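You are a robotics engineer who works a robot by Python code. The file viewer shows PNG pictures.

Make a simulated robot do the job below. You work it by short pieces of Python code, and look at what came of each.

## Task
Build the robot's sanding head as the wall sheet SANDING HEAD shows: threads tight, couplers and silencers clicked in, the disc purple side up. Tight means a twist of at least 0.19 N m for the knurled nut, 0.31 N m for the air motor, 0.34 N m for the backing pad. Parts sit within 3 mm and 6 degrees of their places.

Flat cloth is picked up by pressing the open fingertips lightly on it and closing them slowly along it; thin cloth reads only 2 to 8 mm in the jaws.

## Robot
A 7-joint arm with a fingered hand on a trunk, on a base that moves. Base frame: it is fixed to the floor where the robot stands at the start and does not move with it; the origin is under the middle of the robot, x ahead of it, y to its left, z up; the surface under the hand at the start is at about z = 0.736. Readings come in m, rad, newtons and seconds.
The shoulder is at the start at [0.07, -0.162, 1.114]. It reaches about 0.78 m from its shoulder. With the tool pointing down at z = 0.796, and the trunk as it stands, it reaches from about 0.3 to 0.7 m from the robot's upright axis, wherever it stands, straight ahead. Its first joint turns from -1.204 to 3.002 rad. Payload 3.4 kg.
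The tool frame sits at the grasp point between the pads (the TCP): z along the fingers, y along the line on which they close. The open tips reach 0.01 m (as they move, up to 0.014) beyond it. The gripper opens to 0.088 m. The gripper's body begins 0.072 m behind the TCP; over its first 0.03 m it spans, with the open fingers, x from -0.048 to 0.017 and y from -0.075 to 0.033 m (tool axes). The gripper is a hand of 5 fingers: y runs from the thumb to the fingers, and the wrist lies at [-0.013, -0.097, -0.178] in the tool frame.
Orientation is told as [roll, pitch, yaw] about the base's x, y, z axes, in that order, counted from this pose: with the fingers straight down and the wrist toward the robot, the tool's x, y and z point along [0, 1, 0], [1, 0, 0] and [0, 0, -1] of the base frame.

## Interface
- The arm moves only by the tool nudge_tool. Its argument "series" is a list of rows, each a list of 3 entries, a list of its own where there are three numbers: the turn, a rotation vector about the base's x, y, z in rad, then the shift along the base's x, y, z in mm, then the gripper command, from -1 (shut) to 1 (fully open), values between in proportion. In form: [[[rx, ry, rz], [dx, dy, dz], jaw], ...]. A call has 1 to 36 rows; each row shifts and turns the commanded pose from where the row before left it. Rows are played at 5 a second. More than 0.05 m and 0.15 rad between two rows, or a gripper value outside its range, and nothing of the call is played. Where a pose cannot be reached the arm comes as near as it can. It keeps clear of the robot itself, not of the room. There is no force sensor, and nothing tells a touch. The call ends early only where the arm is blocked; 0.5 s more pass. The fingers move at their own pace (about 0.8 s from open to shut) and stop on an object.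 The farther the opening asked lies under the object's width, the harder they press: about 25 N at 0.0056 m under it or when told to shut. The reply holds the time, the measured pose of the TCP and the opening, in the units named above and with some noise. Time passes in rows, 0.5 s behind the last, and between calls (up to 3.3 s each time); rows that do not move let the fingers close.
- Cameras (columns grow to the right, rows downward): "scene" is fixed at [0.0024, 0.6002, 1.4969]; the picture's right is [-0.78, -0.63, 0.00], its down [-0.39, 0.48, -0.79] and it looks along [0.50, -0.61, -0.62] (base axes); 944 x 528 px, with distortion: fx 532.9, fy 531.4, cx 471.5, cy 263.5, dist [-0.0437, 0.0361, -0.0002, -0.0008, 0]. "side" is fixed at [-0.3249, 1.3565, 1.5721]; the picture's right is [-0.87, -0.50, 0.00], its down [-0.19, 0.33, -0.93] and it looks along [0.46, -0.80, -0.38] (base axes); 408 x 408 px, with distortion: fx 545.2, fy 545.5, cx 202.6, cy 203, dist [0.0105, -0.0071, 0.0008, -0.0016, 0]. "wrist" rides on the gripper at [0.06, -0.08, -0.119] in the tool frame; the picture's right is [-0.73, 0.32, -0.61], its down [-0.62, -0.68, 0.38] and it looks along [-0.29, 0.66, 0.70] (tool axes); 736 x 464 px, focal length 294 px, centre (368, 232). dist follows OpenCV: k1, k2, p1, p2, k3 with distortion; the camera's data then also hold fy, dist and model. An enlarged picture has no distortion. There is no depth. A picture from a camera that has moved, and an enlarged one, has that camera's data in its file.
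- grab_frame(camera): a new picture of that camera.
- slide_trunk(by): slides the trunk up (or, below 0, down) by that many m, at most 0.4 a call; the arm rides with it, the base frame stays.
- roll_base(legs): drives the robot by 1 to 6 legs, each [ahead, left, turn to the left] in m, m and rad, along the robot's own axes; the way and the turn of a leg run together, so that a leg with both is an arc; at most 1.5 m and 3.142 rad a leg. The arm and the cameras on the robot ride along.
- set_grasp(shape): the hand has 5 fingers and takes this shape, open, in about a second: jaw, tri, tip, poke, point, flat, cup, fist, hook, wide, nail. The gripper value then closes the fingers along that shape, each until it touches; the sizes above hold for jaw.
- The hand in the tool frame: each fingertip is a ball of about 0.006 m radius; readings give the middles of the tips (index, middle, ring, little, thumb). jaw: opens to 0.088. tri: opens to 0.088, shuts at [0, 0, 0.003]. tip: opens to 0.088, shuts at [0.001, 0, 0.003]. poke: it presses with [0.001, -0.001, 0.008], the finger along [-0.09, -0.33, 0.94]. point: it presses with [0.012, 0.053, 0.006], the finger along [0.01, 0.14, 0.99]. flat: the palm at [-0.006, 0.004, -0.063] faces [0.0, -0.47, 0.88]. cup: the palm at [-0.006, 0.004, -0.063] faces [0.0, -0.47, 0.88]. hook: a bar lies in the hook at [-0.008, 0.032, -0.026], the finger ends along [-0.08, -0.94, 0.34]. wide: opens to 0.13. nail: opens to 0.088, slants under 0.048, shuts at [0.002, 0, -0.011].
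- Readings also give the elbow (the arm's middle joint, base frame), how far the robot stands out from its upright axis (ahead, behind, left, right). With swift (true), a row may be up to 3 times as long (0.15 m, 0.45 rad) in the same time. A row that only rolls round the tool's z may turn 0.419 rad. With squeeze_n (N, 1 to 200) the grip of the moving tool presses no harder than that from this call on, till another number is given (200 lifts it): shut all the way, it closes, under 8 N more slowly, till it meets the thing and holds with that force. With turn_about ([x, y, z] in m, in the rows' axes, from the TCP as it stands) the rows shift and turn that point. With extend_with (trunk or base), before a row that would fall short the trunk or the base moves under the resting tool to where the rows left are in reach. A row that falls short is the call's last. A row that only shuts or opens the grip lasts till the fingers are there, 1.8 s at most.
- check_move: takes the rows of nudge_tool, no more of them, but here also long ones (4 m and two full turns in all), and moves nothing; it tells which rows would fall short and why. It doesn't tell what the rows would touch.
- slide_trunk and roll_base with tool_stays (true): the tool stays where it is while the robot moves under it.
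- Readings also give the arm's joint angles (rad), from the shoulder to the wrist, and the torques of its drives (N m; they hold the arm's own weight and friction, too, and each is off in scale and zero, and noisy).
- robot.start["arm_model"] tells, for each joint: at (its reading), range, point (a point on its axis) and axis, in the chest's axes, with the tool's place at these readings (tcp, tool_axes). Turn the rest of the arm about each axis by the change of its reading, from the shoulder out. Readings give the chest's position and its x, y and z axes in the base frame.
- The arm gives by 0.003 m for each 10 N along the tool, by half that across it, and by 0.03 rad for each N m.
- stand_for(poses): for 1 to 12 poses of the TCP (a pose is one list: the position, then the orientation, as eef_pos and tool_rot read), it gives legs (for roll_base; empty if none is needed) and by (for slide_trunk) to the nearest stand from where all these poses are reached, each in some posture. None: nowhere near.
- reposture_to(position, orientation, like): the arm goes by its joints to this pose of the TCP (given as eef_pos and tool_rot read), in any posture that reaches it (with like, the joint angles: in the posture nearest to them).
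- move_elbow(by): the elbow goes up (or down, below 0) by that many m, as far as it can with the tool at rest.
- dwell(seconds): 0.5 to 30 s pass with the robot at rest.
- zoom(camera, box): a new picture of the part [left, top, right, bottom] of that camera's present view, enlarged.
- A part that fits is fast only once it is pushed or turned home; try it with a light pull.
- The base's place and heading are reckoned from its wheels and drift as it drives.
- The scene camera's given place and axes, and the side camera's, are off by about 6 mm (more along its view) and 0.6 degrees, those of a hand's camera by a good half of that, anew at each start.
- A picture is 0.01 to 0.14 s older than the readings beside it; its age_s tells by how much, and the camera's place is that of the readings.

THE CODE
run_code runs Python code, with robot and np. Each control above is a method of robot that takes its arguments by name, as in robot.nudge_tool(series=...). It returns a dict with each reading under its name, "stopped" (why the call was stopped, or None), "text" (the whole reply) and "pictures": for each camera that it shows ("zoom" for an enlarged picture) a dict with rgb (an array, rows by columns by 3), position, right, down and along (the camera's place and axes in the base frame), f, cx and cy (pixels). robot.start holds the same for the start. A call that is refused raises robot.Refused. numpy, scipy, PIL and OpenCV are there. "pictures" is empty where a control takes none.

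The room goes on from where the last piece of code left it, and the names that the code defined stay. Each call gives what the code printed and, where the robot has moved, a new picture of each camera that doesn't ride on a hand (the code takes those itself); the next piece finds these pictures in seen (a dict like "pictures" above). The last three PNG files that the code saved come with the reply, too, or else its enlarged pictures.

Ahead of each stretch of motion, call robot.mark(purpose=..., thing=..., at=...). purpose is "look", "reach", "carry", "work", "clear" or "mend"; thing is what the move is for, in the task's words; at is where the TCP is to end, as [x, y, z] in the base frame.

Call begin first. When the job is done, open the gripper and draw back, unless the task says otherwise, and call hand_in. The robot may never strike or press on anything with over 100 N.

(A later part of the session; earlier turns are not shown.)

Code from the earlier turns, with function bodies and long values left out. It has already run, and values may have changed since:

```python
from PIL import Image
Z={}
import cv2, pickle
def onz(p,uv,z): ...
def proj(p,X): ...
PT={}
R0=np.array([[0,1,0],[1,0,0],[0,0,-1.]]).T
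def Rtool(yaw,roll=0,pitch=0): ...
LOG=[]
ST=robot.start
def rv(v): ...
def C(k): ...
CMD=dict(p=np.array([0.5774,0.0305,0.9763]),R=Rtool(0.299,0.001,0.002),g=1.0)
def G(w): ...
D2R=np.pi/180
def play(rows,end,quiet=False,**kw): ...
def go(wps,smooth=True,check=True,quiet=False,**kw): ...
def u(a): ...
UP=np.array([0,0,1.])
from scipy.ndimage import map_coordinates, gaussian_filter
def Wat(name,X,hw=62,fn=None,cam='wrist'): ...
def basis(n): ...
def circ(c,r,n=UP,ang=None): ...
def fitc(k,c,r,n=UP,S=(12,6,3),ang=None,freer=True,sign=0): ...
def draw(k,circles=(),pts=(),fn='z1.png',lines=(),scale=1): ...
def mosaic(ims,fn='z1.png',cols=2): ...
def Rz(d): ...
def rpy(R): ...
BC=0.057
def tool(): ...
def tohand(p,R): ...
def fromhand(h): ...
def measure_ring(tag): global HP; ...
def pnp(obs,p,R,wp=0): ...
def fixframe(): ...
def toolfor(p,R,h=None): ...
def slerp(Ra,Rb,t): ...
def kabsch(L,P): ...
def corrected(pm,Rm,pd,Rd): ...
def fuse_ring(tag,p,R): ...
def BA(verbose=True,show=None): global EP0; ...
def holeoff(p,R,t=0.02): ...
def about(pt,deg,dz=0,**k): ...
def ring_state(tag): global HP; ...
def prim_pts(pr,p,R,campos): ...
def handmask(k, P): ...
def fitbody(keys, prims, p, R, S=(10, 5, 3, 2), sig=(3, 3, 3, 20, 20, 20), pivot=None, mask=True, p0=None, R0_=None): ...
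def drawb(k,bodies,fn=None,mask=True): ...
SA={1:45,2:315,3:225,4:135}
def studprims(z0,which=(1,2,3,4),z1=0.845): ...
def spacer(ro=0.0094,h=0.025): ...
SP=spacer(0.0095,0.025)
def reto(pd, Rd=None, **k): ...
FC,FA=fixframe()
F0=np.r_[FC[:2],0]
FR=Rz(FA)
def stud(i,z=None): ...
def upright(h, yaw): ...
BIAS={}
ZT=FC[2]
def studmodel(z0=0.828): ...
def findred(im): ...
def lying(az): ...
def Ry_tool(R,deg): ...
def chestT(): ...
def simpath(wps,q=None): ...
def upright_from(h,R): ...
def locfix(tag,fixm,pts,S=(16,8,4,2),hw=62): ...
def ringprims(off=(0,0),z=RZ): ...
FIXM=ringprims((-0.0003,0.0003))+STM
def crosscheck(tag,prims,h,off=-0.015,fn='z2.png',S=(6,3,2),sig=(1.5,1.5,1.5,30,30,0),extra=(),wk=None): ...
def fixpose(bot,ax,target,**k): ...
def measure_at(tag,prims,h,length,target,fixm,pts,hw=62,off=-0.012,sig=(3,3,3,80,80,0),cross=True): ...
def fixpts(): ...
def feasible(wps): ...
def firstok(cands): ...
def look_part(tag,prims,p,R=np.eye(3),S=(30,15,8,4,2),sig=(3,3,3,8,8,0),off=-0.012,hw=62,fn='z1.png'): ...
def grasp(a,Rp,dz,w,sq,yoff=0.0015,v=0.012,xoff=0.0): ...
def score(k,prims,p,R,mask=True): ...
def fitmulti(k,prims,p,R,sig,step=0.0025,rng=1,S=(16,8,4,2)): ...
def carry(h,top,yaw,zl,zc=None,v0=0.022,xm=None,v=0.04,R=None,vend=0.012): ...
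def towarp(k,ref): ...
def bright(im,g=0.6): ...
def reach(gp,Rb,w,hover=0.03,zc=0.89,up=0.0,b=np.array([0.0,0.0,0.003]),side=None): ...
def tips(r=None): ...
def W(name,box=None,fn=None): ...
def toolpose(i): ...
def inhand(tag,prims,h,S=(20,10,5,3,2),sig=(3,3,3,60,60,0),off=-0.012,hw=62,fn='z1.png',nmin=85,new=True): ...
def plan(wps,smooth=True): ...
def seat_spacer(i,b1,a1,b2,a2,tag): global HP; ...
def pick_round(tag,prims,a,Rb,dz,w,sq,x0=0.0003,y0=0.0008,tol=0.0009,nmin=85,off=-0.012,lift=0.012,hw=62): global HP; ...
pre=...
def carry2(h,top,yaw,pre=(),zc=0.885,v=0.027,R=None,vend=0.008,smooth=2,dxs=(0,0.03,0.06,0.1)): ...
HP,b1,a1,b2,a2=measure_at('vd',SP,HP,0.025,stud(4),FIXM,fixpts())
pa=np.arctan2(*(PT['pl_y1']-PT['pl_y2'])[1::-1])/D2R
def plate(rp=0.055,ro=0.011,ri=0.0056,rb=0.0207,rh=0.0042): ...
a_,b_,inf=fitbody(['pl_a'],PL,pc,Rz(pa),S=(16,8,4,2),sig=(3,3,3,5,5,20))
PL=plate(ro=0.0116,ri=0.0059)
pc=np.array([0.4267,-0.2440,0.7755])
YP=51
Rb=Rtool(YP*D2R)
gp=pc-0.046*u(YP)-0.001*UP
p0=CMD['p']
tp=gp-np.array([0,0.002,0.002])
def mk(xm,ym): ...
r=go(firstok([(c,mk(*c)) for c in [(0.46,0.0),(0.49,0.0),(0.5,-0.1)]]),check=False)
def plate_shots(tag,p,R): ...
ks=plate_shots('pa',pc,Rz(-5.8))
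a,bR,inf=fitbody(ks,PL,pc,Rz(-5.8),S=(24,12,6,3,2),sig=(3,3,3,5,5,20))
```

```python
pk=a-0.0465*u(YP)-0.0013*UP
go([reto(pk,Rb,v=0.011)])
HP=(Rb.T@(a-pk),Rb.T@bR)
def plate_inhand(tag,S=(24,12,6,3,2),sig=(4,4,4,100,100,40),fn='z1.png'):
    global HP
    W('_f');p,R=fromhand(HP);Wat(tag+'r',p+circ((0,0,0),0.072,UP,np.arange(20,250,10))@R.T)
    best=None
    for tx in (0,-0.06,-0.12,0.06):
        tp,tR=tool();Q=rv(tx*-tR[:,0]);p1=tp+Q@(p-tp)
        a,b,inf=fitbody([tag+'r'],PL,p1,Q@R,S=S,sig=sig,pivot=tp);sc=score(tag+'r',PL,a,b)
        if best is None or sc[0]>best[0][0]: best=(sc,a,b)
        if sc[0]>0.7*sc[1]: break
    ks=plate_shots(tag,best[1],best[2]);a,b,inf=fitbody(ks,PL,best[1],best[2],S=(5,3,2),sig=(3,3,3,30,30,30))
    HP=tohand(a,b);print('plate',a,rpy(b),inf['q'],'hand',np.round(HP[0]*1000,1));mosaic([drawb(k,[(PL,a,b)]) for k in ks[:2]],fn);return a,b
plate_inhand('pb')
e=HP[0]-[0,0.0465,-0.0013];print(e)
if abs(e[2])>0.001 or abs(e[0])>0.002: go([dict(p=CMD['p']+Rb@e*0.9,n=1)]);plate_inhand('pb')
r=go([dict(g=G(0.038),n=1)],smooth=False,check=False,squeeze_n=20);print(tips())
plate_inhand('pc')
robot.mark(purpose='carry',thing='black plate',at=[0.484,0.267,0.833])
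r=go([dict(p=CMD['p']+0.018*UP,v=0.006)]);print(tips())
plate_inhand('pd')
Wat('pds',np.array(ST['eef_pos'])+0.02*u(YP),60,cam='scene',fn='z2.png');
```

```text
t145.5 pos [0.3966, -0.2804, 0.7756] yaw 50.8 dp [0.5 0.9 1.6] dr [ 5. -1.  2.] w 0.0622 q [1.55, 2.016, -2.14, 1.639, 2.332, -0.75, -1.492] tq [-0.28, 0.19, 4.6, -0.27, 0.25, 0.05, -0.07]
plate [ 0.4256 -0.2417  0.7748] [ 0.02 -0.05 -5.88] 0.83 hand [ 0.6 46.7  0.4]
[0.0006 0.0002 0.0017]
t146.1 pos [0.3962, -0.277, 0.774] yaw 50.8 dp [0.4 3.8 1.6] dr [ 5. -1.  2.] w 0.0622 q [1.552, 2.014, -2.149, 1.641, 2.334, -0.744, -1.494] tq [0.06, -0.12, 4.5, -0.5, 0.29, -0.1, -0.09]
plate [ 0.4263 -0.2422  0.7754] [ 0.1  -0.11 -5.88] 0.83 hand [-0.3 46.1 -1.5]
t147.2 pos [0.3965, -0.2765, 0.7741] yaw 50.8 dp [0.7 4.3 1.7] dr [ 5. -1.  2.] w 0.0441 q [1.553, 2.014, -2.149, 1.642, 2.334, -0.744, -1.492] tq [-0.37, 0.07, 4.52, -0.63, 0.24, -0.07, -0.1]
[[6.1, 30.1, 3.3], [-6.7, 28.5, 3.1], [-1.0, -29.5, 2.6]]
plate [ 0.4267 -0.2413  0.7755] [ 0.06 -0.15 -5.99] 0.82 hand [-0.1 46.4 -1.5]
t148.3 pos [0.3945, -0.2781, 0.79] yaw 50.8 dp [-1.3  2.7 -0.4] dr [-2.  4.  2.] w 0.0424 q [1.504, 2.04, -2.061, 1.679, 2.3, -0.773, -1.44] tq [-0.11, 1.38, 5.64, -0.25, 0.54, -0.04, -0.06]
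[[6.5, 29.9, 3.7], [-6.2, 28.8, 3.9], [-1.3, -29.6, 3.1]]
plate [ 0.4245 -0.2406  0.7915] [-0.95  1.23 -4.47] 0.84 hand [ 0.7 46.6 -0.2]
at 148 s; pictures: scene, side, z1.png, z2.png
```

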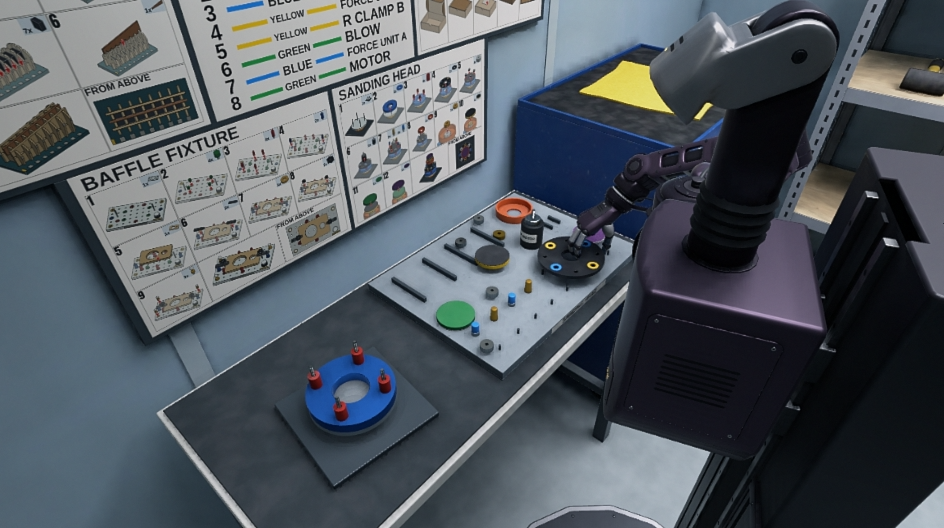

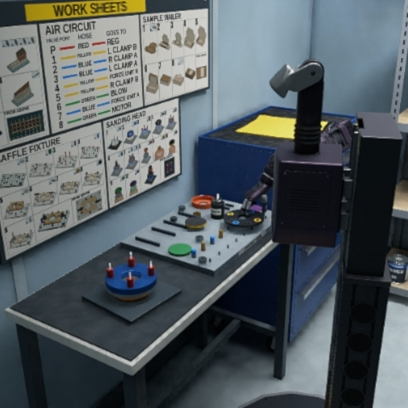

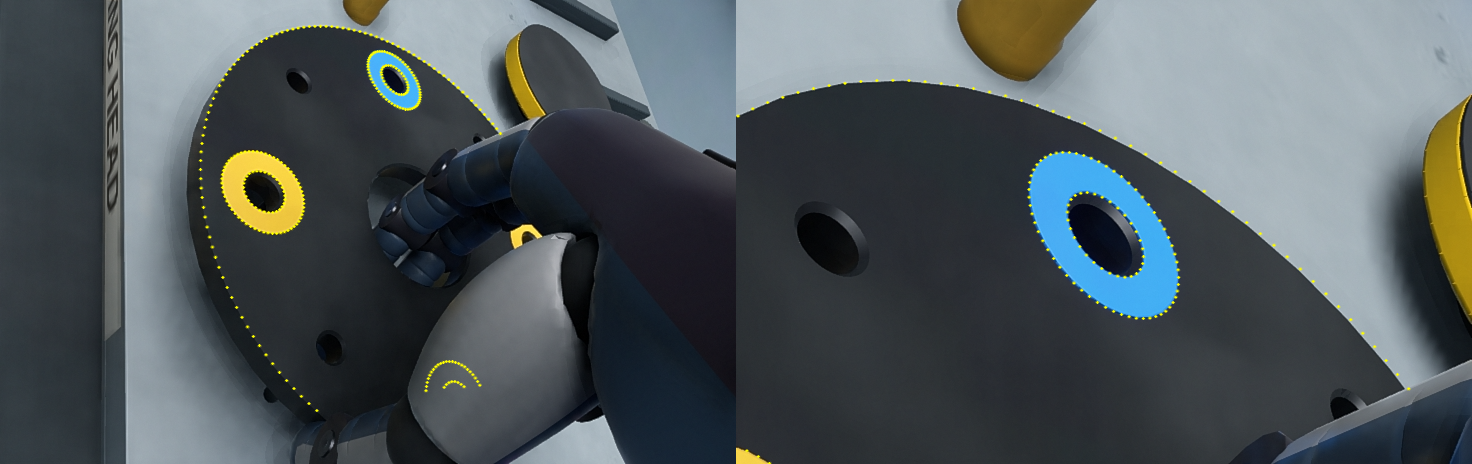

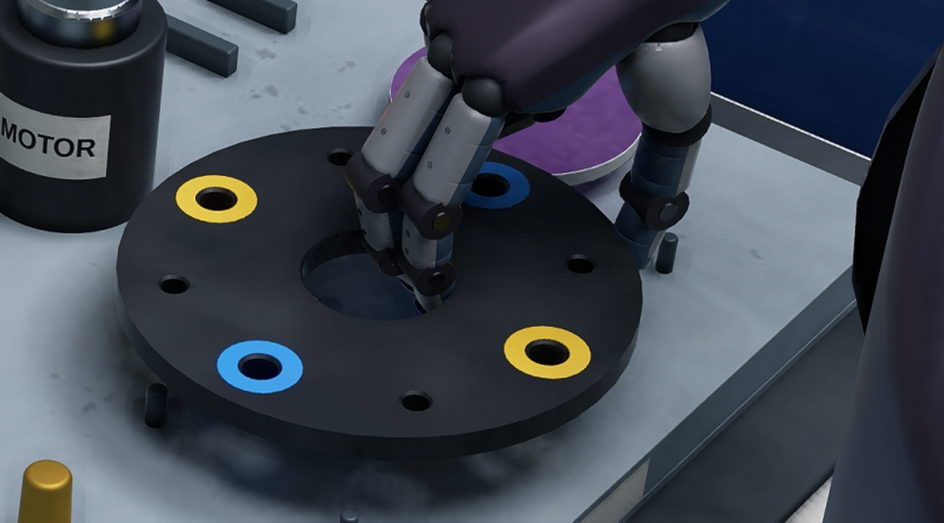

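```python
tp,tR=toolfor(np.r_[FC[:2],ZT+0.015],Rz(FA));print(tp,rpy(tR@R0.T))
BIAS['fix']=np.array([0.0007,0.003,0.001]);p0=CMD['p']
pre=[dict(p=p0+[0,0.004,0.016],v=0.009),dict(p=np.array([0.41,-0.20,0.85]),v=0.022)]
r=carry2(HP,np.r_[FC[:2],ZT+0.015],0,pre=pre,v=0.03,R=tR,zc=0.882,dxs=(0.0,0.03,0.06));print(tips())
a,bR=plate_inhand('pe')
def fixed_fit(tag,prims,p,R,hs=75,hd=36,S=(10,5,3,2),sig=(2,2,2,10,10,10),fn='z2.png',extra=(),dz=0):
    Wat(tag+'s',p+dz*UP,hs,cam='scene');Z[tag+'s']['hs']=len(LOG)-1;Wat(tag+'d',p+dz*UP,hd,cam='side');Z[tag+'d']['hs']=len(LOG)-1
    a,b,inf=fitbody([tag+'s',tag+'d'],prims,p,R,S=S,sig=sig);print('fixed cams',a,rpy(b),inf['q'],inf['n'],inf['sd'])
    mosaic([drawb(tag+'s',[(prims,a,b)]+list(extra)),cv2.resize(drawb(tag+'d',[(prims,a,b)]+list(extra)),(523,523))],fn);return a,b
a2,b2=fixed_fit('pe',PL,a,bR,dz=-0.01)
holeoff=lambda p,R,t: [print(i,np.round((p+R@(BC*u(SA[i])-t*UP)-stud(i))*1000,1)) for i in SA]
holeoff(a2,b2,0.008);
```

```text
[0.4863 0.2641 0.8618] [-0.24 -1.03 45.4 ]
path (0.0, 0.55) 28
t154.8 pos [0.4843, 0.2623, 0.8621] yaw 45.5 dp [-1.3  1.2  1.3] dr [-3. -3.  2.] w 0.0422 q [1.356, 0.609, -1.593, 2.087, 0.756, -1.199, 1.112] tq [9.18, 1.01, 6.66, 0.93, -0.64, 0.44, -0.02]
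[[7.5, 29.9, 2.5], [-7.6, 29.2, 3.0], [0.0, -29.7, 2.7]]
plate [0.5181 0.2976 0.8622] [ -1.56  -0.23 -10.6 ] 0.85 hand [ 0.3 46.5  1.2]
fixed cams [0.519  0.2985 0.8612] [ -1.64  -0.33 -10.45] 0.83 1023 [0.11 0.08 0.12 1.21 0.92 0.93]
1 [0.7 0.1 4.4]
2 [0.  0.2 6.7]
3 [0.2 0.9 6.3]
4 [0.9 0.8 3.9]
at 155 s; pictures: scene, side, z1.png, z2.png
```

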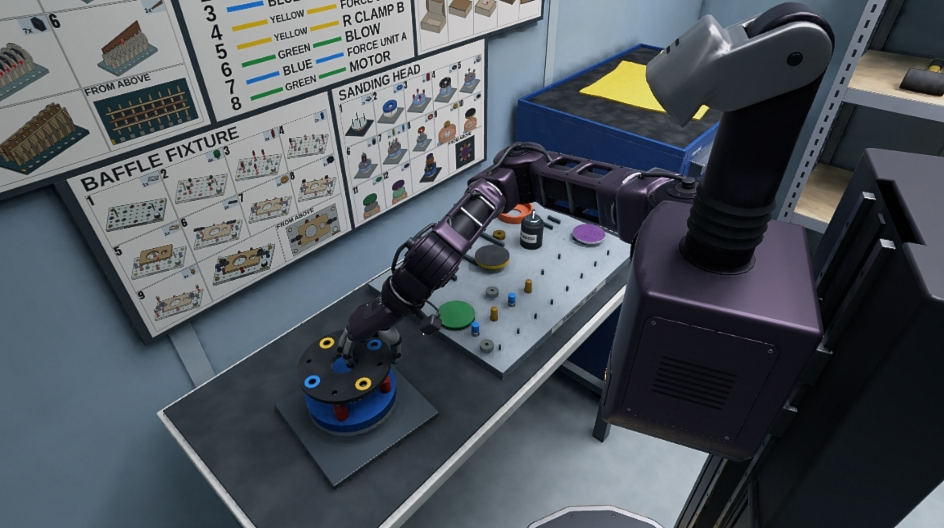

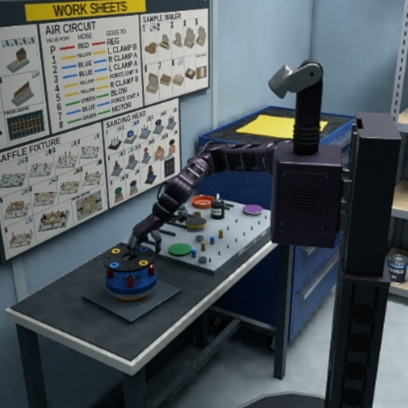

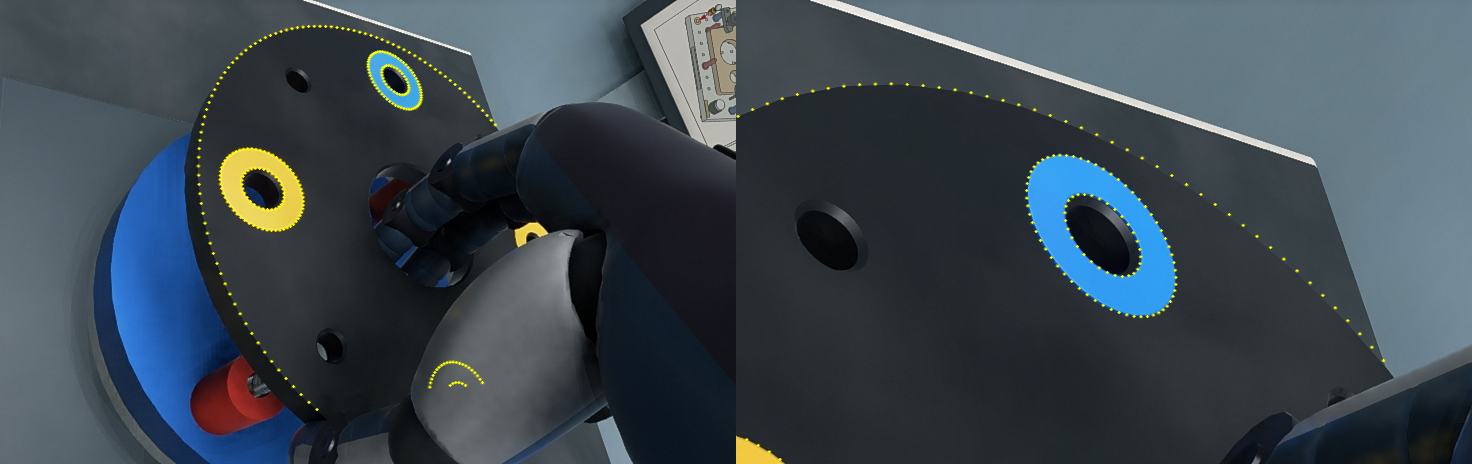

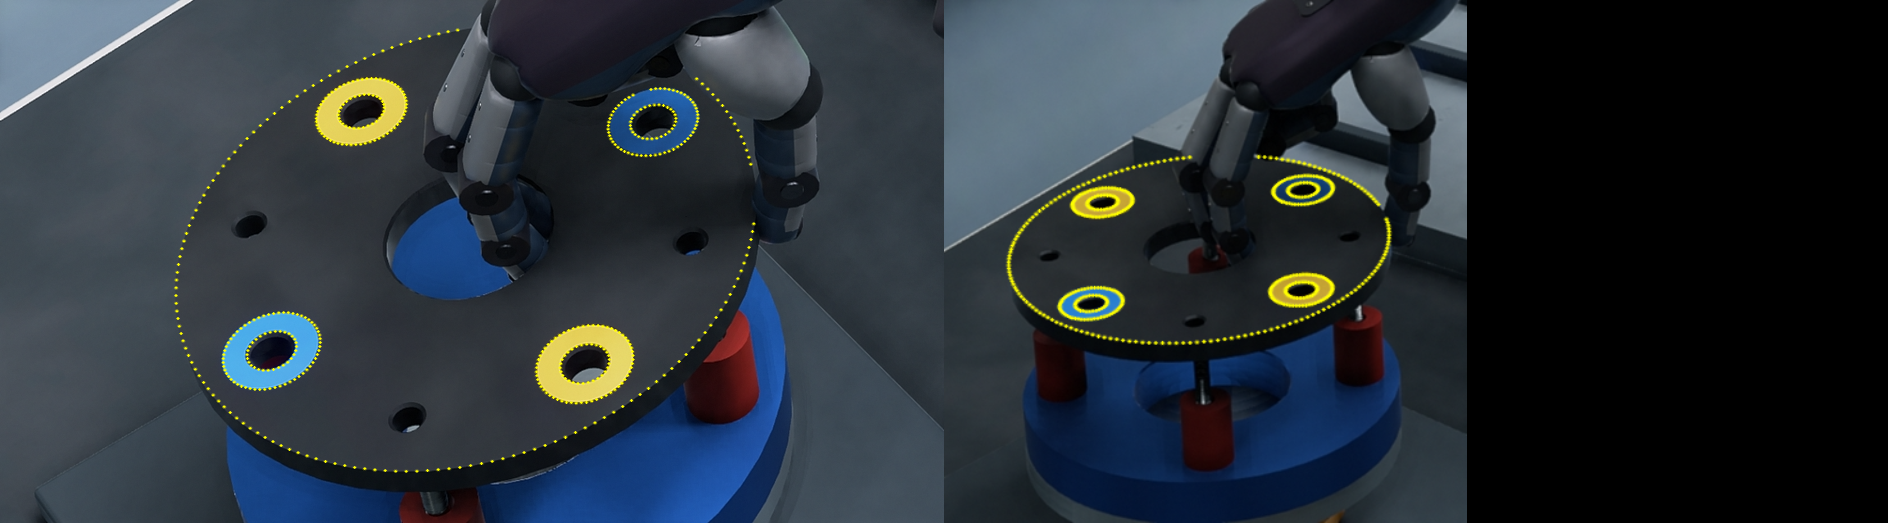

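```python
w=corrected(a2,b2,np.r_[FC[:2],ZT+0.0105],Rz(FA));w['n']=2
go([w,dict(p=w['p']-0.008*UP,v=0.003)])
a,bR=plate_inhand('pf');a2,b2=fixed_fit('pf',PL,a,bR,dz=-0.01);holeoff(a2,b2,0.008)
if np.abs(rpy(b2)[:2]).max()<1.5 and a2[2]<ZT+0.005:
    go([dict(p=CMD['p']-(a2[2]-0.8343+0.0005)*UP,v=0.005)])
    a,bR=plate_inhand('pg');a2,b2=fixed_fit('pg',PL,a,bR,dz=-0.01);holeoff(a2,b2,0.008)
```

```text
t156.4 pos [0.4852, 0.2628, 0.8495] yaw 45.9 dp [-0.3  2.7  0.6] dr [-2. -0.  0.] w 0.0422 q [1.318, 0.627, -1.597, 2.084, 0.71, -1.152, 1.114] tq [9.14, -0.18, 6.57, 0.77, -0.63, 0.56, -0.06]
plate [0.5178 0.2972 0.8498] [ -0.25   0.25 -10.11] 0.85 hand [ 0.3 46.5  1.3]
fixed cams [0.518  0.2981 0.8505] [-0.34  0.05 -9.97] 0.85 1021 [0.1  0.08 0.12 1.18 0.92 0.95]
1 [-0.5  0.3 -5.7]
2 [-0.6  0.3 -5.2]
3 [-0.6  0.4 -5.1]
4 [-0.5  0.4 -5.6]
t157.8 pos [0.4848, 0.2637, 0.8332] yaw 45.9 dp [-0.7  3.6  1. ] dr [-2. -1.  0.] w 0.0422 q [1.278, 0.623, -1.609, 2.065, 0.663, -1.131, 1.117] tq [8.22, 1.37, 5.24, 1.15, -0.33, 0.36, -0.05]
plate [0.5179 0.2968 0.8344] [ -0.08  -0.24 -10.27] 0.84 hand [ 0.5 46.3  0.8]
fixed cams [0.5174 0.2981 0.8347] [-0.14 -0.39 -9.98] 0.83 1019 [0.1  0.08 0.12 1.21 0.96 0.95]
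1 [ -1.1   0.4 -21. ]
2 [ -1.1   0.4 -20.8]
3 [ -1.1   0.4 -21.3]
4 [ -1.1   0.4 -21.5]
at 158 s; pictures: scene, side, z1.png, z2.png
```

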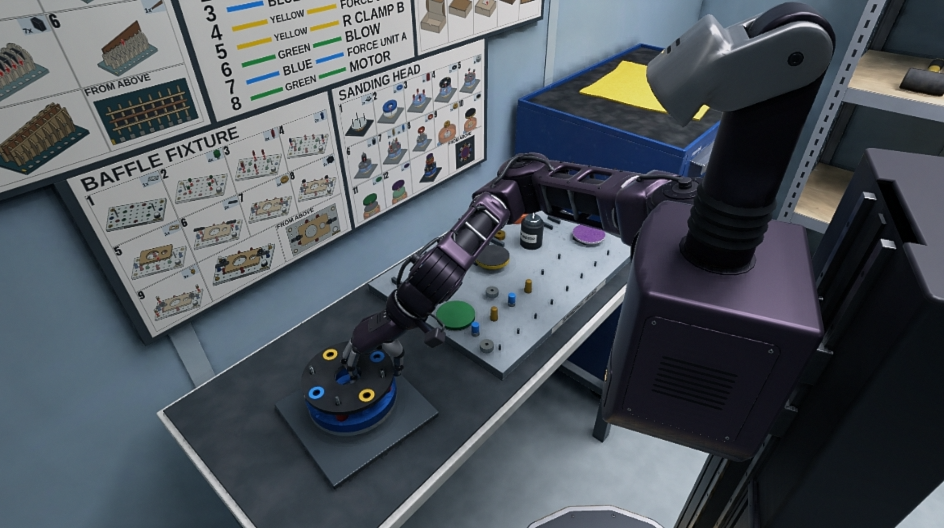

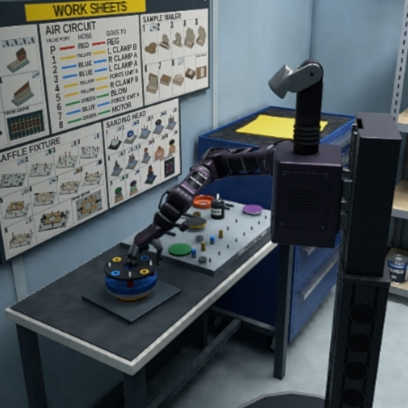

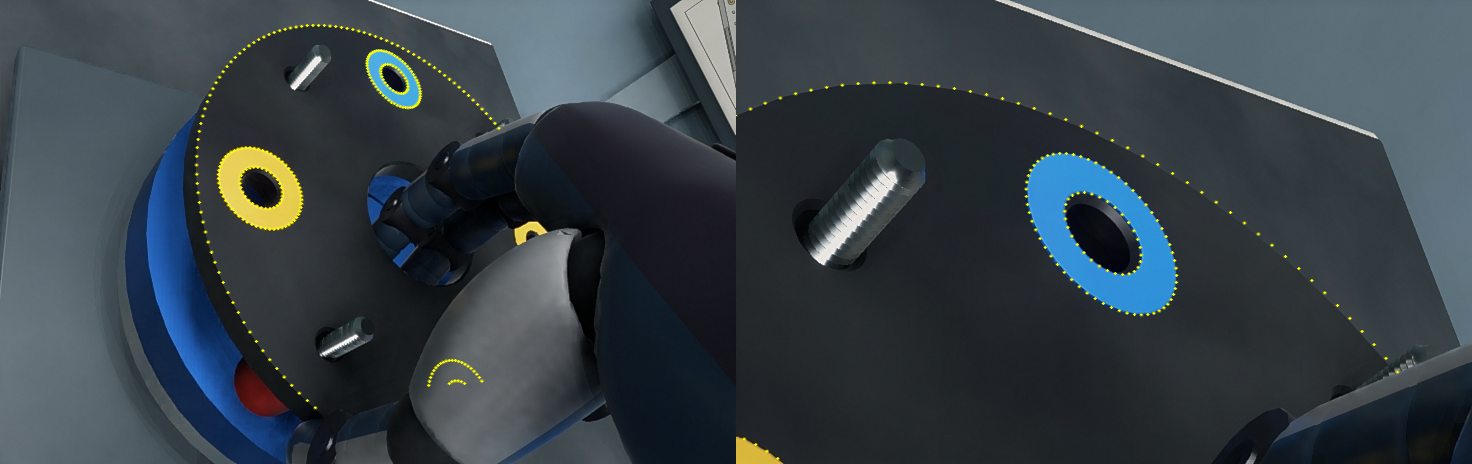

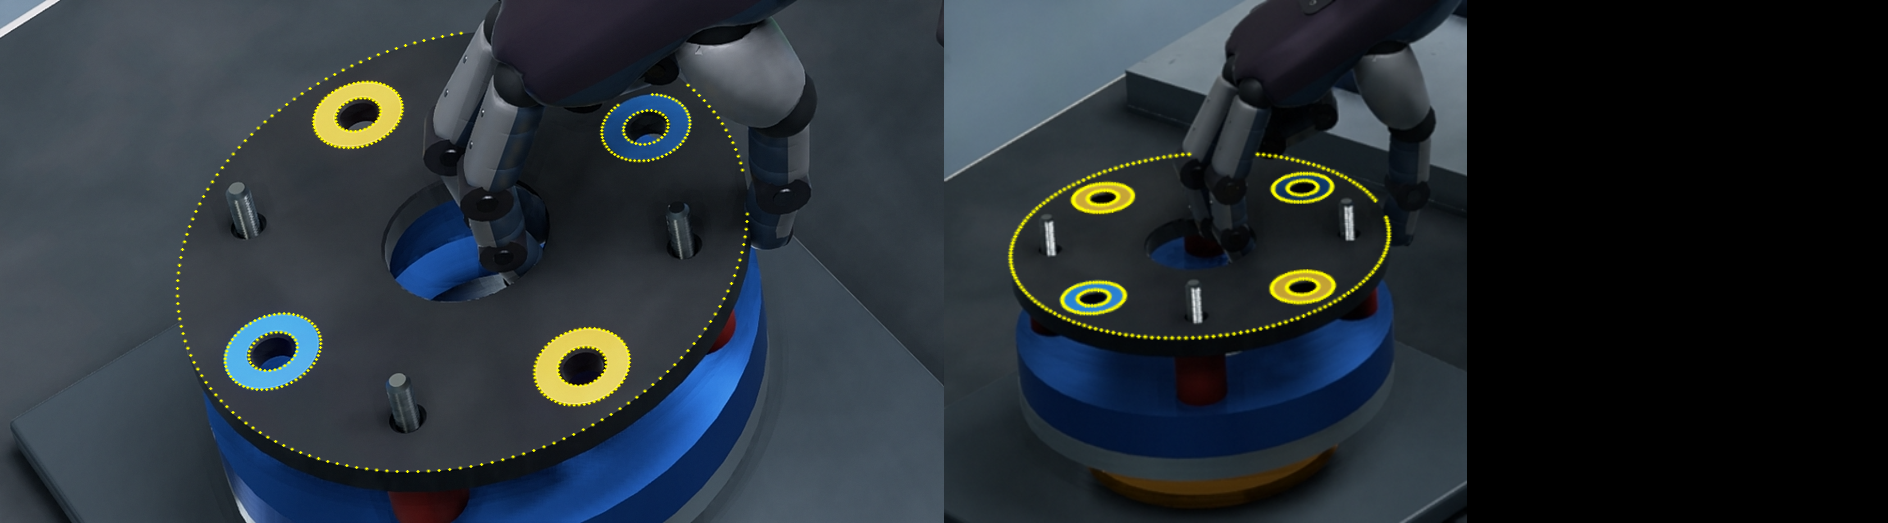

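```python
print('pin',onz(C('t2'),(424,396),0.765),PT['nutD'])
_pp=prim_pts
def prim_pts(pr,p,R,campos):
    if pr[0]=='k':   # knurl outline: z, ro, ri, teeth
        _,z,ro,ri,N=pr[:5];a=np.arange(2*N+1)*np.pi/N;rr=np.where(np.arange(2*N+1)%2==0,ro,ri);V=np.c_[rr*np.cos(a),rr*np.sin(a),z+0*a];out=[]
        for j in range(2*N):
            L=V[j]+np.array([.35,.65])[:,None]*(V[j+1]-V[j]);out.append(L)
        L=np.vstack(out);return [(L,L*[1.02,1.02,1])]
    return _pp(pr,p,R,campos)
def edges(k,P,Q,S,sign=0):
    cam=C(k);p=Z[k]
    if '_g' not in p: p['_g']=gaussian_filter(np.sqrt(p['rgb'].astype(np.float32)*255),(0.8,0.8,0))
    a=proj(cam,P)
    t=np.repeat(a[1::2]-a[0::2],2,axis=0) if len(P)==96 else np.gradient(a,axis=0)
    nn=np.c_[t[:,1],-t[:,0]];nn/=np.linalg.norm(nn,axis=1)[:,None]+1e-9
    nn*=np.sign(((proj(cam,Q)-a)*nn).sum(1))[:,None]
    s=np.arange(-S-1,S+1.01,0.5);xy=a[:,None]+s[None,:,None]*nn[:,None]
    pr=np.stack([map_coordinates(p['_g'][...,c],[xy[...,1],xy[...,0]],order=1,mode='nearest') for c in range(3)],-1)
    d=pr[:,2:]-pr[:,:-2];g=np.linalg.norm(d,axis=2);s=s[1:-1]
    if sign: g=g*(sign*d.sum(2)>0)
    j=np.argmax((g*np.exp(-0.5*(s/(S*0.9))**2))[:,1:-1],1)+1;i=np.arange(len(a))
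    den=g[i,j-1]-2*g[i,j]+g[i,j+1];off=np.clip(np.where(den<-1e-6,0.5*(g[i,j-1]-g[i,j+1])/np.minimum(den,-1e-6),0),-1,1)
    f=a+(s[j]+0.5*off)[:,None]*nn;H,Wd=p['rgb'].shape[:2]
    ok=(f[:,0]>2)&(f[:,0]<Wd-3)&(f[:,1]>2)&(f[:,1]<H-3)&(g[i,j]>2.5)
    return f,nn,ok
c=onz(C('b_nutC'),(364.3,220.8),0.7707)
tipsuv=[(409,493),(472,499),(527,516),(570,543),(599,578),(613,622),(612,669),(76,760),(81,706),(91,811),(127,852),(180,881),(245,894),(316,893)]
print([(round(np.linalg.norm(onz(C('b_nutC'),(x,y-464),.7707)-c)*1000,2),round(np.arctan2(*(onz(C('b_nutC'),(x,y-464),.7707)-c)[1::-1])/D2R%15,1)) for x,y in tipsuv])
print([round(np.linalg.norm(onz(C('b_nutC'),(x,y-464),.7707)-c)*1000,2) for x,y in [(381,506),(439,506),(495,516),(540,536),(573,566)]])
for k,n,uv in [('u_nutA','nutA',(350,175)),('k_nutD','nutD',(387,225.5))]:
    c=onz(C(k),uv,.7707);print(k,[(t_,int(score(k,[('n',(0,0,-t_),.0125,np.arange(-60,61,2))],c,np.eye(3),False)[0])) for t_ in (.009,.010,.011,.012,.013)])
c=onz(C('u_nutA'),(350,175),.7707)
draw('u_nutA',[(c,.0127),(c-0.011*UP,.0127),(c-0.016*UP,.008)],[],'z1.png');
```

```text
pin [0.4032 0.0449 0.765 ] [0.4201 0.0628 0.7707]
[(np.float64(13.11), np.float64(13.4)), (np.float64(13.04), np.float64(13.2)), (np.float64(13.07), np.float64(12.9)), (np.float64(13.11), np.float64(12.9)), (np.float64(13.13), np.float64(13.4)), (np.float64(13.07), np.float64(13.1)), (np.float64(13.07), np.float64(13.2)), (np.float64(13.06), np.float64(13.8)), (np.float64(13.06), np.float64(14.1)), (np.float64(13.11), np.float64(13.8)), (np.float64(13.11), np.float64(13.7)), (np.float64(13.13), np.float64(13.8)), (np.float64(13.08), np.float64(13.6)), (np.float64(13.09), np.float64(13.4))]
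[np.float64(12.29), np.float64(12.26), np.float64(12.32), np.float64(12.37), np.float64(12.32)]
u_nutA [(0.009, 7), (0.01, 5), (0.011, 21), (0.012, 20), (0.013, 42)]
k_nutD [(0.009, 7), (0.01, 5), (0.011, 22), (0.012, 18), (0.013, 29)]
at 158 s; pictures: z1.png
```

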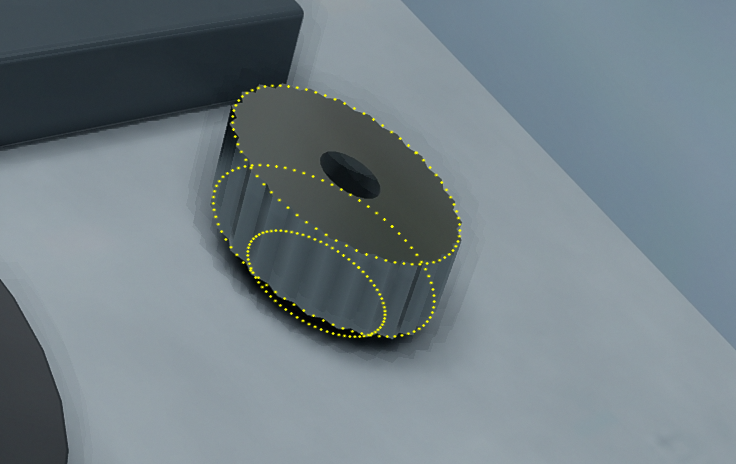

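```python
NH=0.016
NUT=[('k',0,0.0130,0.01225,24),('c',(0,0,0),0.00335,np.arange(0,360,9)),('s',(0,0),0.0129,-0.0105,-0.0005,8)]
NUT0=[('c',(0,0,0),0.0126,np.arange(0,360,6)),('c',(0,0,0),0.00335,np.arange(0,360,9)),('s',(0,0),0.0129,-0.0105,-0.0005,8)]
import re
def yaw_limits(P,y0=60,hi=200,lo=-80):
    out=[]
    for y1 in (hi,lo):
        rows,_=plan([dict(p=CMD['p']+0.03*UP,n=1),dict(p=P,yaw=y0,n=3)],False);n=int(abs(y1-y0)/10)
        rows+=[[[0,0,np.sign(y1-y0)*10*D2R],[0,0,0],CMD['g']]]*n
        t=robot.check_move(series=rows)['text']
        m=re.match(r'would fall short: row (\d+)',t)
        out.append(y1 if not m else (y0+np.sign(y1-y0)*10*(int(m.group(1))-5),re.search(r'\((.*?);',t).group(1)))
    return out
for i in SA: print(i,yaw_limits(stud(i,0.85)))
print('centre',yaw_limits(np.r_[FC[:2],0.88]),yaw_limits(np.r_[FC[:2],0.935]))
robot.mark(purpose='clear',thing='black plate',at=(CMD['p']+0.04*UP).tolist())
go([dict(g=G(0.062),n=1)],smooth=False,check=False)
nd=PT['nutD'];Rb=Rtool(110*D2R);tp=nd-0.003*UP-np.array([0,0.002,0.002])
robot.mark(purpose='reach',thing='knurled nut',at=(nd-0.003*UP).tolist())
p0=CMD['p']
r=go([dict(p=p0+0.04*UP,v=0.025),dict(p=tp+[0.008,0.025,0.075],R=Rb,g=G(0.04)),dict(p=tp+0.026*UP,v=0.025)]);print(r['elbow'])
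def fitnut(k,p,R,S=(24,12,6,3),sig=(3,3,3,8,8,0),multi=True):
    a,b,inf=fitbody([k],NUT0,p,R,S=S,sig=sig);s0=score(k,NUT0[1:2],a,b)
    if multi and s0[0]<0.7*s0[1]:
        best=None;cam=C(k)
        for i in (-1,0,1):
            for j in (-1,0,1):
                try: a1,b1,_=fitbody([k],NUT0,p+0.0025*(i*cam['right']+j*cam['down']),R,S=(14,7,4),sig=sig)
                except Exception: continue
                sc=3*score(k,NUT0[1:2],a1,b1)[0]+score(k,NUT0,a1,b1)[0]
                if best is None or sc>best[0]: best=(sc,a1,b1)
        a,b=best[1:]
    ph=max(np.arange(0,15,1.5),key=lambda t:score(k,NUT[:1],a,b@Rz(t))[0]);sg=list(sig);sg[5]=40
    a,b,inf=fitbody([k],NUT,a,b@Rz(ph),S=(4,3,2),sig=sg);return a,b,score(k,NUT,a,b)
Wat('nD',nd-0.006*UP);a,bR,sc=fitnut('nD',nd,np.eye(3));print(a,rpy(bR),sc);drawb('nD',[(NUT,a,bR)],'z1.png')
PP,PR=fixed_fit('plate',PL,np.r_[FC[:2],0.8345],FR,sig=(2,2,2,3,3,10),dz=-0.01)
```

```text
1 [(np.int64(140), 'row 13: joint 5, 6 at its end (1 is at the shoulder)'), (np.int64(-50), 'row 16: joint 2, 3, 6 at its end (1 is at the shoulder)')]
2 [(np.int64(150), 'row 14: joint 5, 6 at its end (1 is at the shoulder)'), (np.int64(-70), 'row 18: joint 3, 6 at its end (1 is at the shoulder)')]
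3 [(np.int64(190), 'row 18: joint 3, 5, 6 at its end (1 is at the shoulder)'), -80]
4 [(np.int64(160), 'row 15: joint 5, 6 at its end (1 is at the shoulder)'), (np.int64(-50), "row 16: the arm would meet the robot's body")]
centre [(np.int64(160), 'row 15: joint 5, 6 at its end (1 is at the shoulder)'), (np.int64(-70), 'row 18: joint 3, 6 at its end (1 is at the shoulder)')] [(np.int64(150), 'row 14: joint 5, 6 at its end (1 is at the shoulder)'), (np.int64(-60), 'row 17: joint 3, 6 at its end (1 is at the shoulder)')]
t159.2 pos [0.4856, 0.2631, 0.831] yaw 45.9 dp [ 0.1  3.  -1.2] dr [-2. -2.  0.] w 0.0644 q [1.274, 0.623, -1.611, 2.063, 0.656, -1.127, 1.117] tq [8.39, 1.19, 5.22, 0.91, -0.3, 0.24, -0.07]
t163.3 pos [0.4189, 0.063, 0.7941] yaw 110.1 dp [-1.2  2.2  2.4] dr [2. 1. 2.] w 0.04 q [1.318, 1.225, -1.806, 2.075, 1.84, -0.777, -1.042] tq [5.36, 2.26, 4.68, 0.61, 0.29, 0.14, -0.11]
[0.356, -0.2388, 1.0713]
[0.4194 0.0628 0.7717] [-0.05  0.07  8.98] (np.int64(117), np.int64(124))
fixed cams [0.5175 0.2981 0.8347] [-0.06 -0.32 -9.99] 0.86 1056 [0.1  0.08 0.12 1.04 0.91 0.92]
at 163 s; pictures: scene, side, z1.png, z2.png
```

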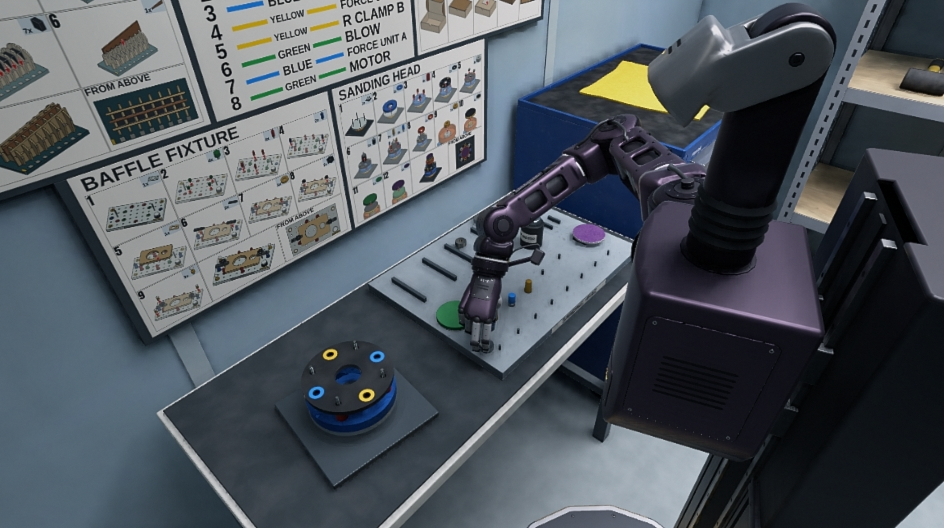

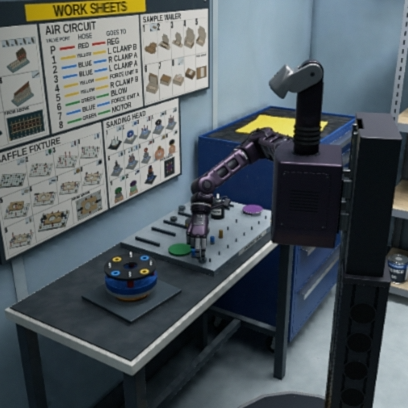

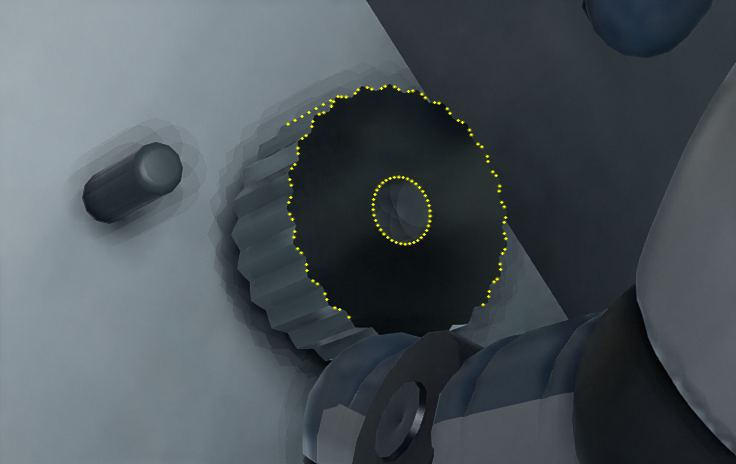

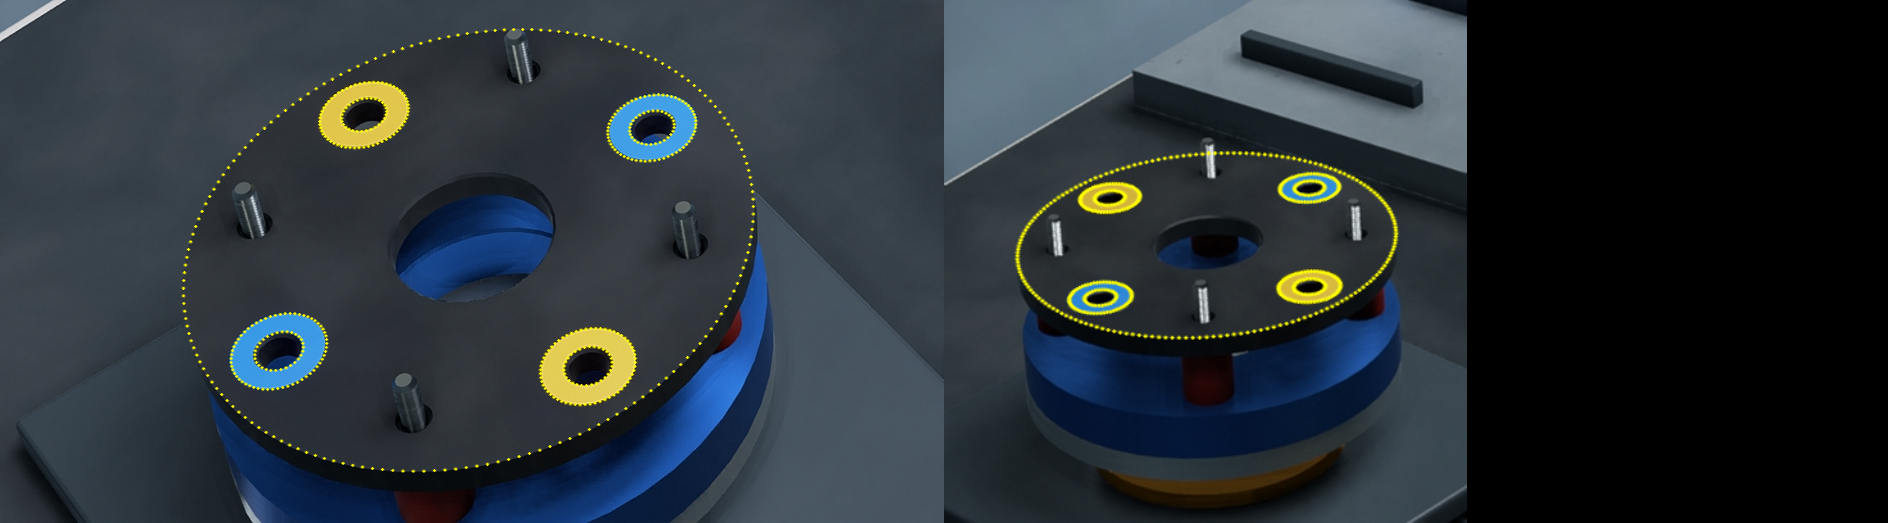

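```python
STM2=[('s',BC*u(SA[i]),0.0029,0.837,ZT-0.002,6) for i in SA]+[('c',BC*u(SA[i])+ZT*UP,0.0021,np.arange(0,360,15)) for i in SA]
print(fitbody(['plates','plated'],STM2,F0,FR,S=(4,2),sig=(1,1,0.3,0,0,5))[::2])
po=FR.T@(PP-F0)
def shift(prims,o): return [(pr[0],np.array(pr[1])+o)+tuple(pr[2:]) for pr in prims]
FIX2=shift(PL,po)+STM2
def fixpts2(): return [circ(PP,.072)]+[PP+FR@(0.055*u(a)) for a in (0,90,180,270)]
def nut_inhand(tag,sig=(3,3,3,80,80,0),fn='z1.png'):
    global HP
    W('_f');p,R=fromhand(HP);Wat(tag,p-0.006*UP);a,b,sc=fitnut(tag,p,R,sig=sig);HP=tohand(a,b)
    print('nut in hand',np.round(HP[0]*1000,1),'axis',np.round(-HP[1][:2,2]*1000),'world',a,np.round(b[:2,2]*1000),int(sc[0]),int(sc[1]))
    if fn: drawb(tag,[(NUT,a,b)],fn)
    return a,b
def pick_nut(tag,a,bR,Rb,dz=0.0027,w=0.0105,sq=7):
    global HP
    tgt=np.array([0.0003,0.0012,-dz]);pk=a-Rb@tgt
    go([reto(pk,Rb,v=0.011)],quiet=True);HP=(tgt.copy(),Rb.T@bR);nut_inhand(tag+'0',(3,3,3,8,8,0),None)
    e=HP[0]-tgt
    if abs(e[0])>0.0009 or abs(e[1])>0.002 or abs(e[2])>0.0013:
        go([dict(p=CMD['p']+Rb@e*0.85,n=1)],quiet=True);HP=(HP[0]-e,HP[1]);nut_inhand(tag+'0',(3,3,3,8,8,0),None)
    r=go([dict(g=G(w),n=1)],smooth=False,check=False,squeeze_n=sq,quiet=True);print(r['width'],tips());nut_inhand(tag+'1',fn=None)
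    r=go([dict(p=CMD['p']+0.012*UP,v=0.006)]);print(tips());nut_inhand(tag+'2')
pick_nut('nD',a,bR,Rb)
Wat('nDs',np.array(ST['eef_pos']),30,cam='side');Image.fromarray(Z['nDs']['rgb']).resize((816,816),Image.LANCZOS).save('z2.png')
```

```text
(array([0.5188, 0.2977, 0.0002]), {'q': 0.84, 'n': 286, 'y': array([ 0.2 , -0.03,  0.15,  0.  ,  0.  ,  0.17]), 'sd': array([0.17, 0.12, 0.19, 0.  , 0.  , 1.14])})
nut in hand [ 0.9  1.2 -1.7] axis [2. 1.] world [0.4185 0.0615 0.7715] [-0.  2.] 127 138
0.0193 [[6.7, 14.1, 3.0], [-6.7, 14.8, 2.9], [-0.4, -17.7, 1.9]]
nut in hand [ 0.6 -0.3 -2.4] axis [-5. -0.] world [0.4192 0.0602 0.7721] [-8.  1.] 103 110
t166.7 pos [0.4201, 0.0596, 0.7814] yaw 109.8 dp [-0.4  1.4  1.5] dr [-0.  0. -0.] w 0.0181 q [1.285, 1.216, -1.806, 2.056, 1.819, -0.756, -1.047] tq [6.03, 2.51, 4.67, 0.8, 0.3, 0.2, -0.06]
[[6.7, 14.1, 3.0], [-7.1, 14.0, 2.9], [0.2, -17.3, 3.3]]
nut in hand [ 0.6 -0.8 -2.2] axis [-7. 20.] world [0.4208 0.0602 0.7838] [ -2. -15.] 96 107
at 167 s; pictures: scene, side, z1.png, z2.png
```

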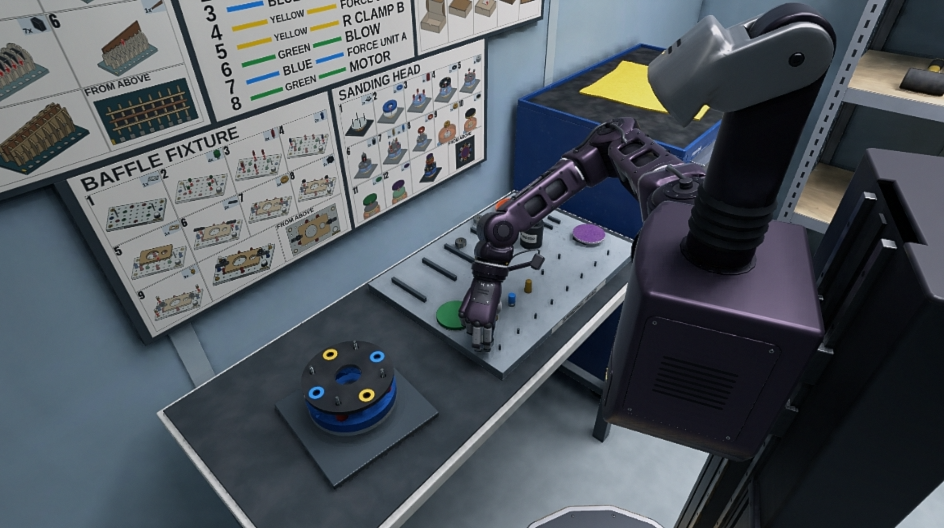

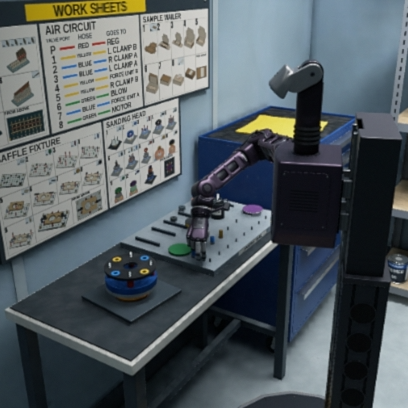

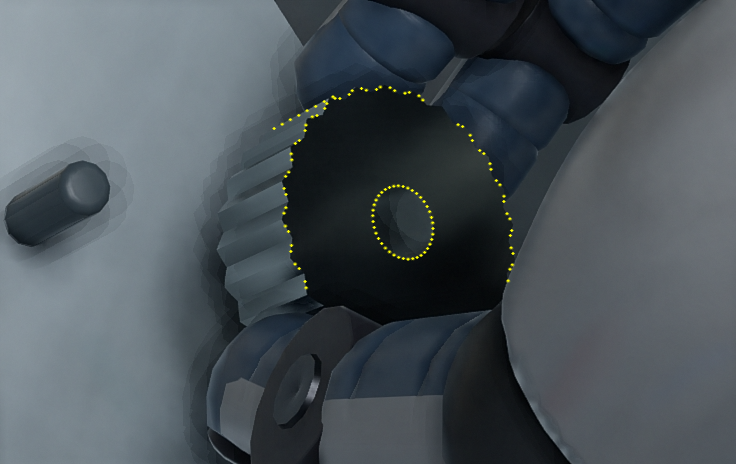

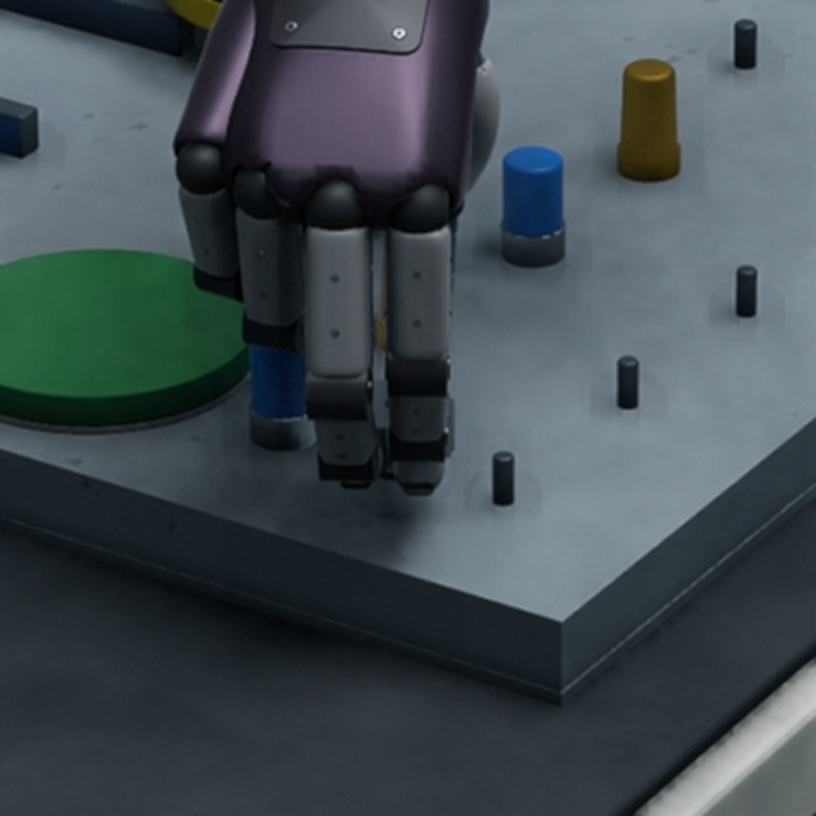

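```python
robot.mark(purpose='carry',thing='knurled nut',at=stud(3,0.857).tolist())
p0=CMD['p'];BIAS['fix']=np.array([0.0,0.0025,0.0015])
pre=[dict(p=p0+[0,0.003,0.018],v=0.009),dict(p=p0+[0.008,0.04,0.065],v=0.018)]
r=carry2(HP,stud(3)+(NH+0.005)*UP,0,pre=pre,v=0.027,R=Rtool(145*D2R),zc=0.878);print(tips())
def nut_measure(tag,i):
    nut_inhand(tag,fn=None);ks=locfix(tag,FIX2,fixpts2());p,R=fromhand(HP);b=p-NH*R[:,2]
    print('nut bottom off',np.round((b-stud(i))*1000,1),np.round(R[:2,2]*1000))
    mosaic([drawb(k,[(FIX2,F0,FR),(NUT,p,R)]) for k in [tag,ks[0]]],'z1.png');return b,R[:,2]
b1,a1=nut_measure('n3a',3)
p2,R2=crosscheck('n3a',NUT0,HP,off=-0.01,extra=[(STM2,F0,FR)]);print(np.round((p2-NH*R2[:,2]-stud(3))*1000,1))
```

```text
path (0, 0.55) 18
t171.4 pos [0.4707, 0.2664, 0.8672] yaw 145.2 dp [-0.9  2.9  2.1] dr [-1. -2.  4.] w 0.0181 q [1.511, 0.431, -1.714, 1.44, 2.18, -1.22, -1.391] tq [10.49, 0.61, 5.4, -0.08, 0.36, 0.1, -0.04]
[[6.7, 14.1, 3.0], [-8.2, 14.0, 3.9], [0.3, -16.9, 2.4]]
nut in hand [-0.2 -0.5 -2.1] axis [ 32. -15.] world [0.4695 0.267  0.8683] [ 7. 32.] 100 103
cam fix [3.3 1.8 0.2 0.6 3.7 3.9] 0.73 387 [0.07 0.07 0.14 2.34 1.81 0.94]
nut bottom off [0.8 3.3 4.7] [11. 32.]
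joint {'q': 0.8, 'n': 30, 'y': array([-0.35,  0.38, -0.98, -3.47,  3.03,  0.  ]), 'sd': array([ 0.82,  1.08,  0.75, 23.24, 27.21,  0.  ])}
[0.4 3.6 3.8]
at 171 s; pictures: scene, side, z1.png, z2.png
```

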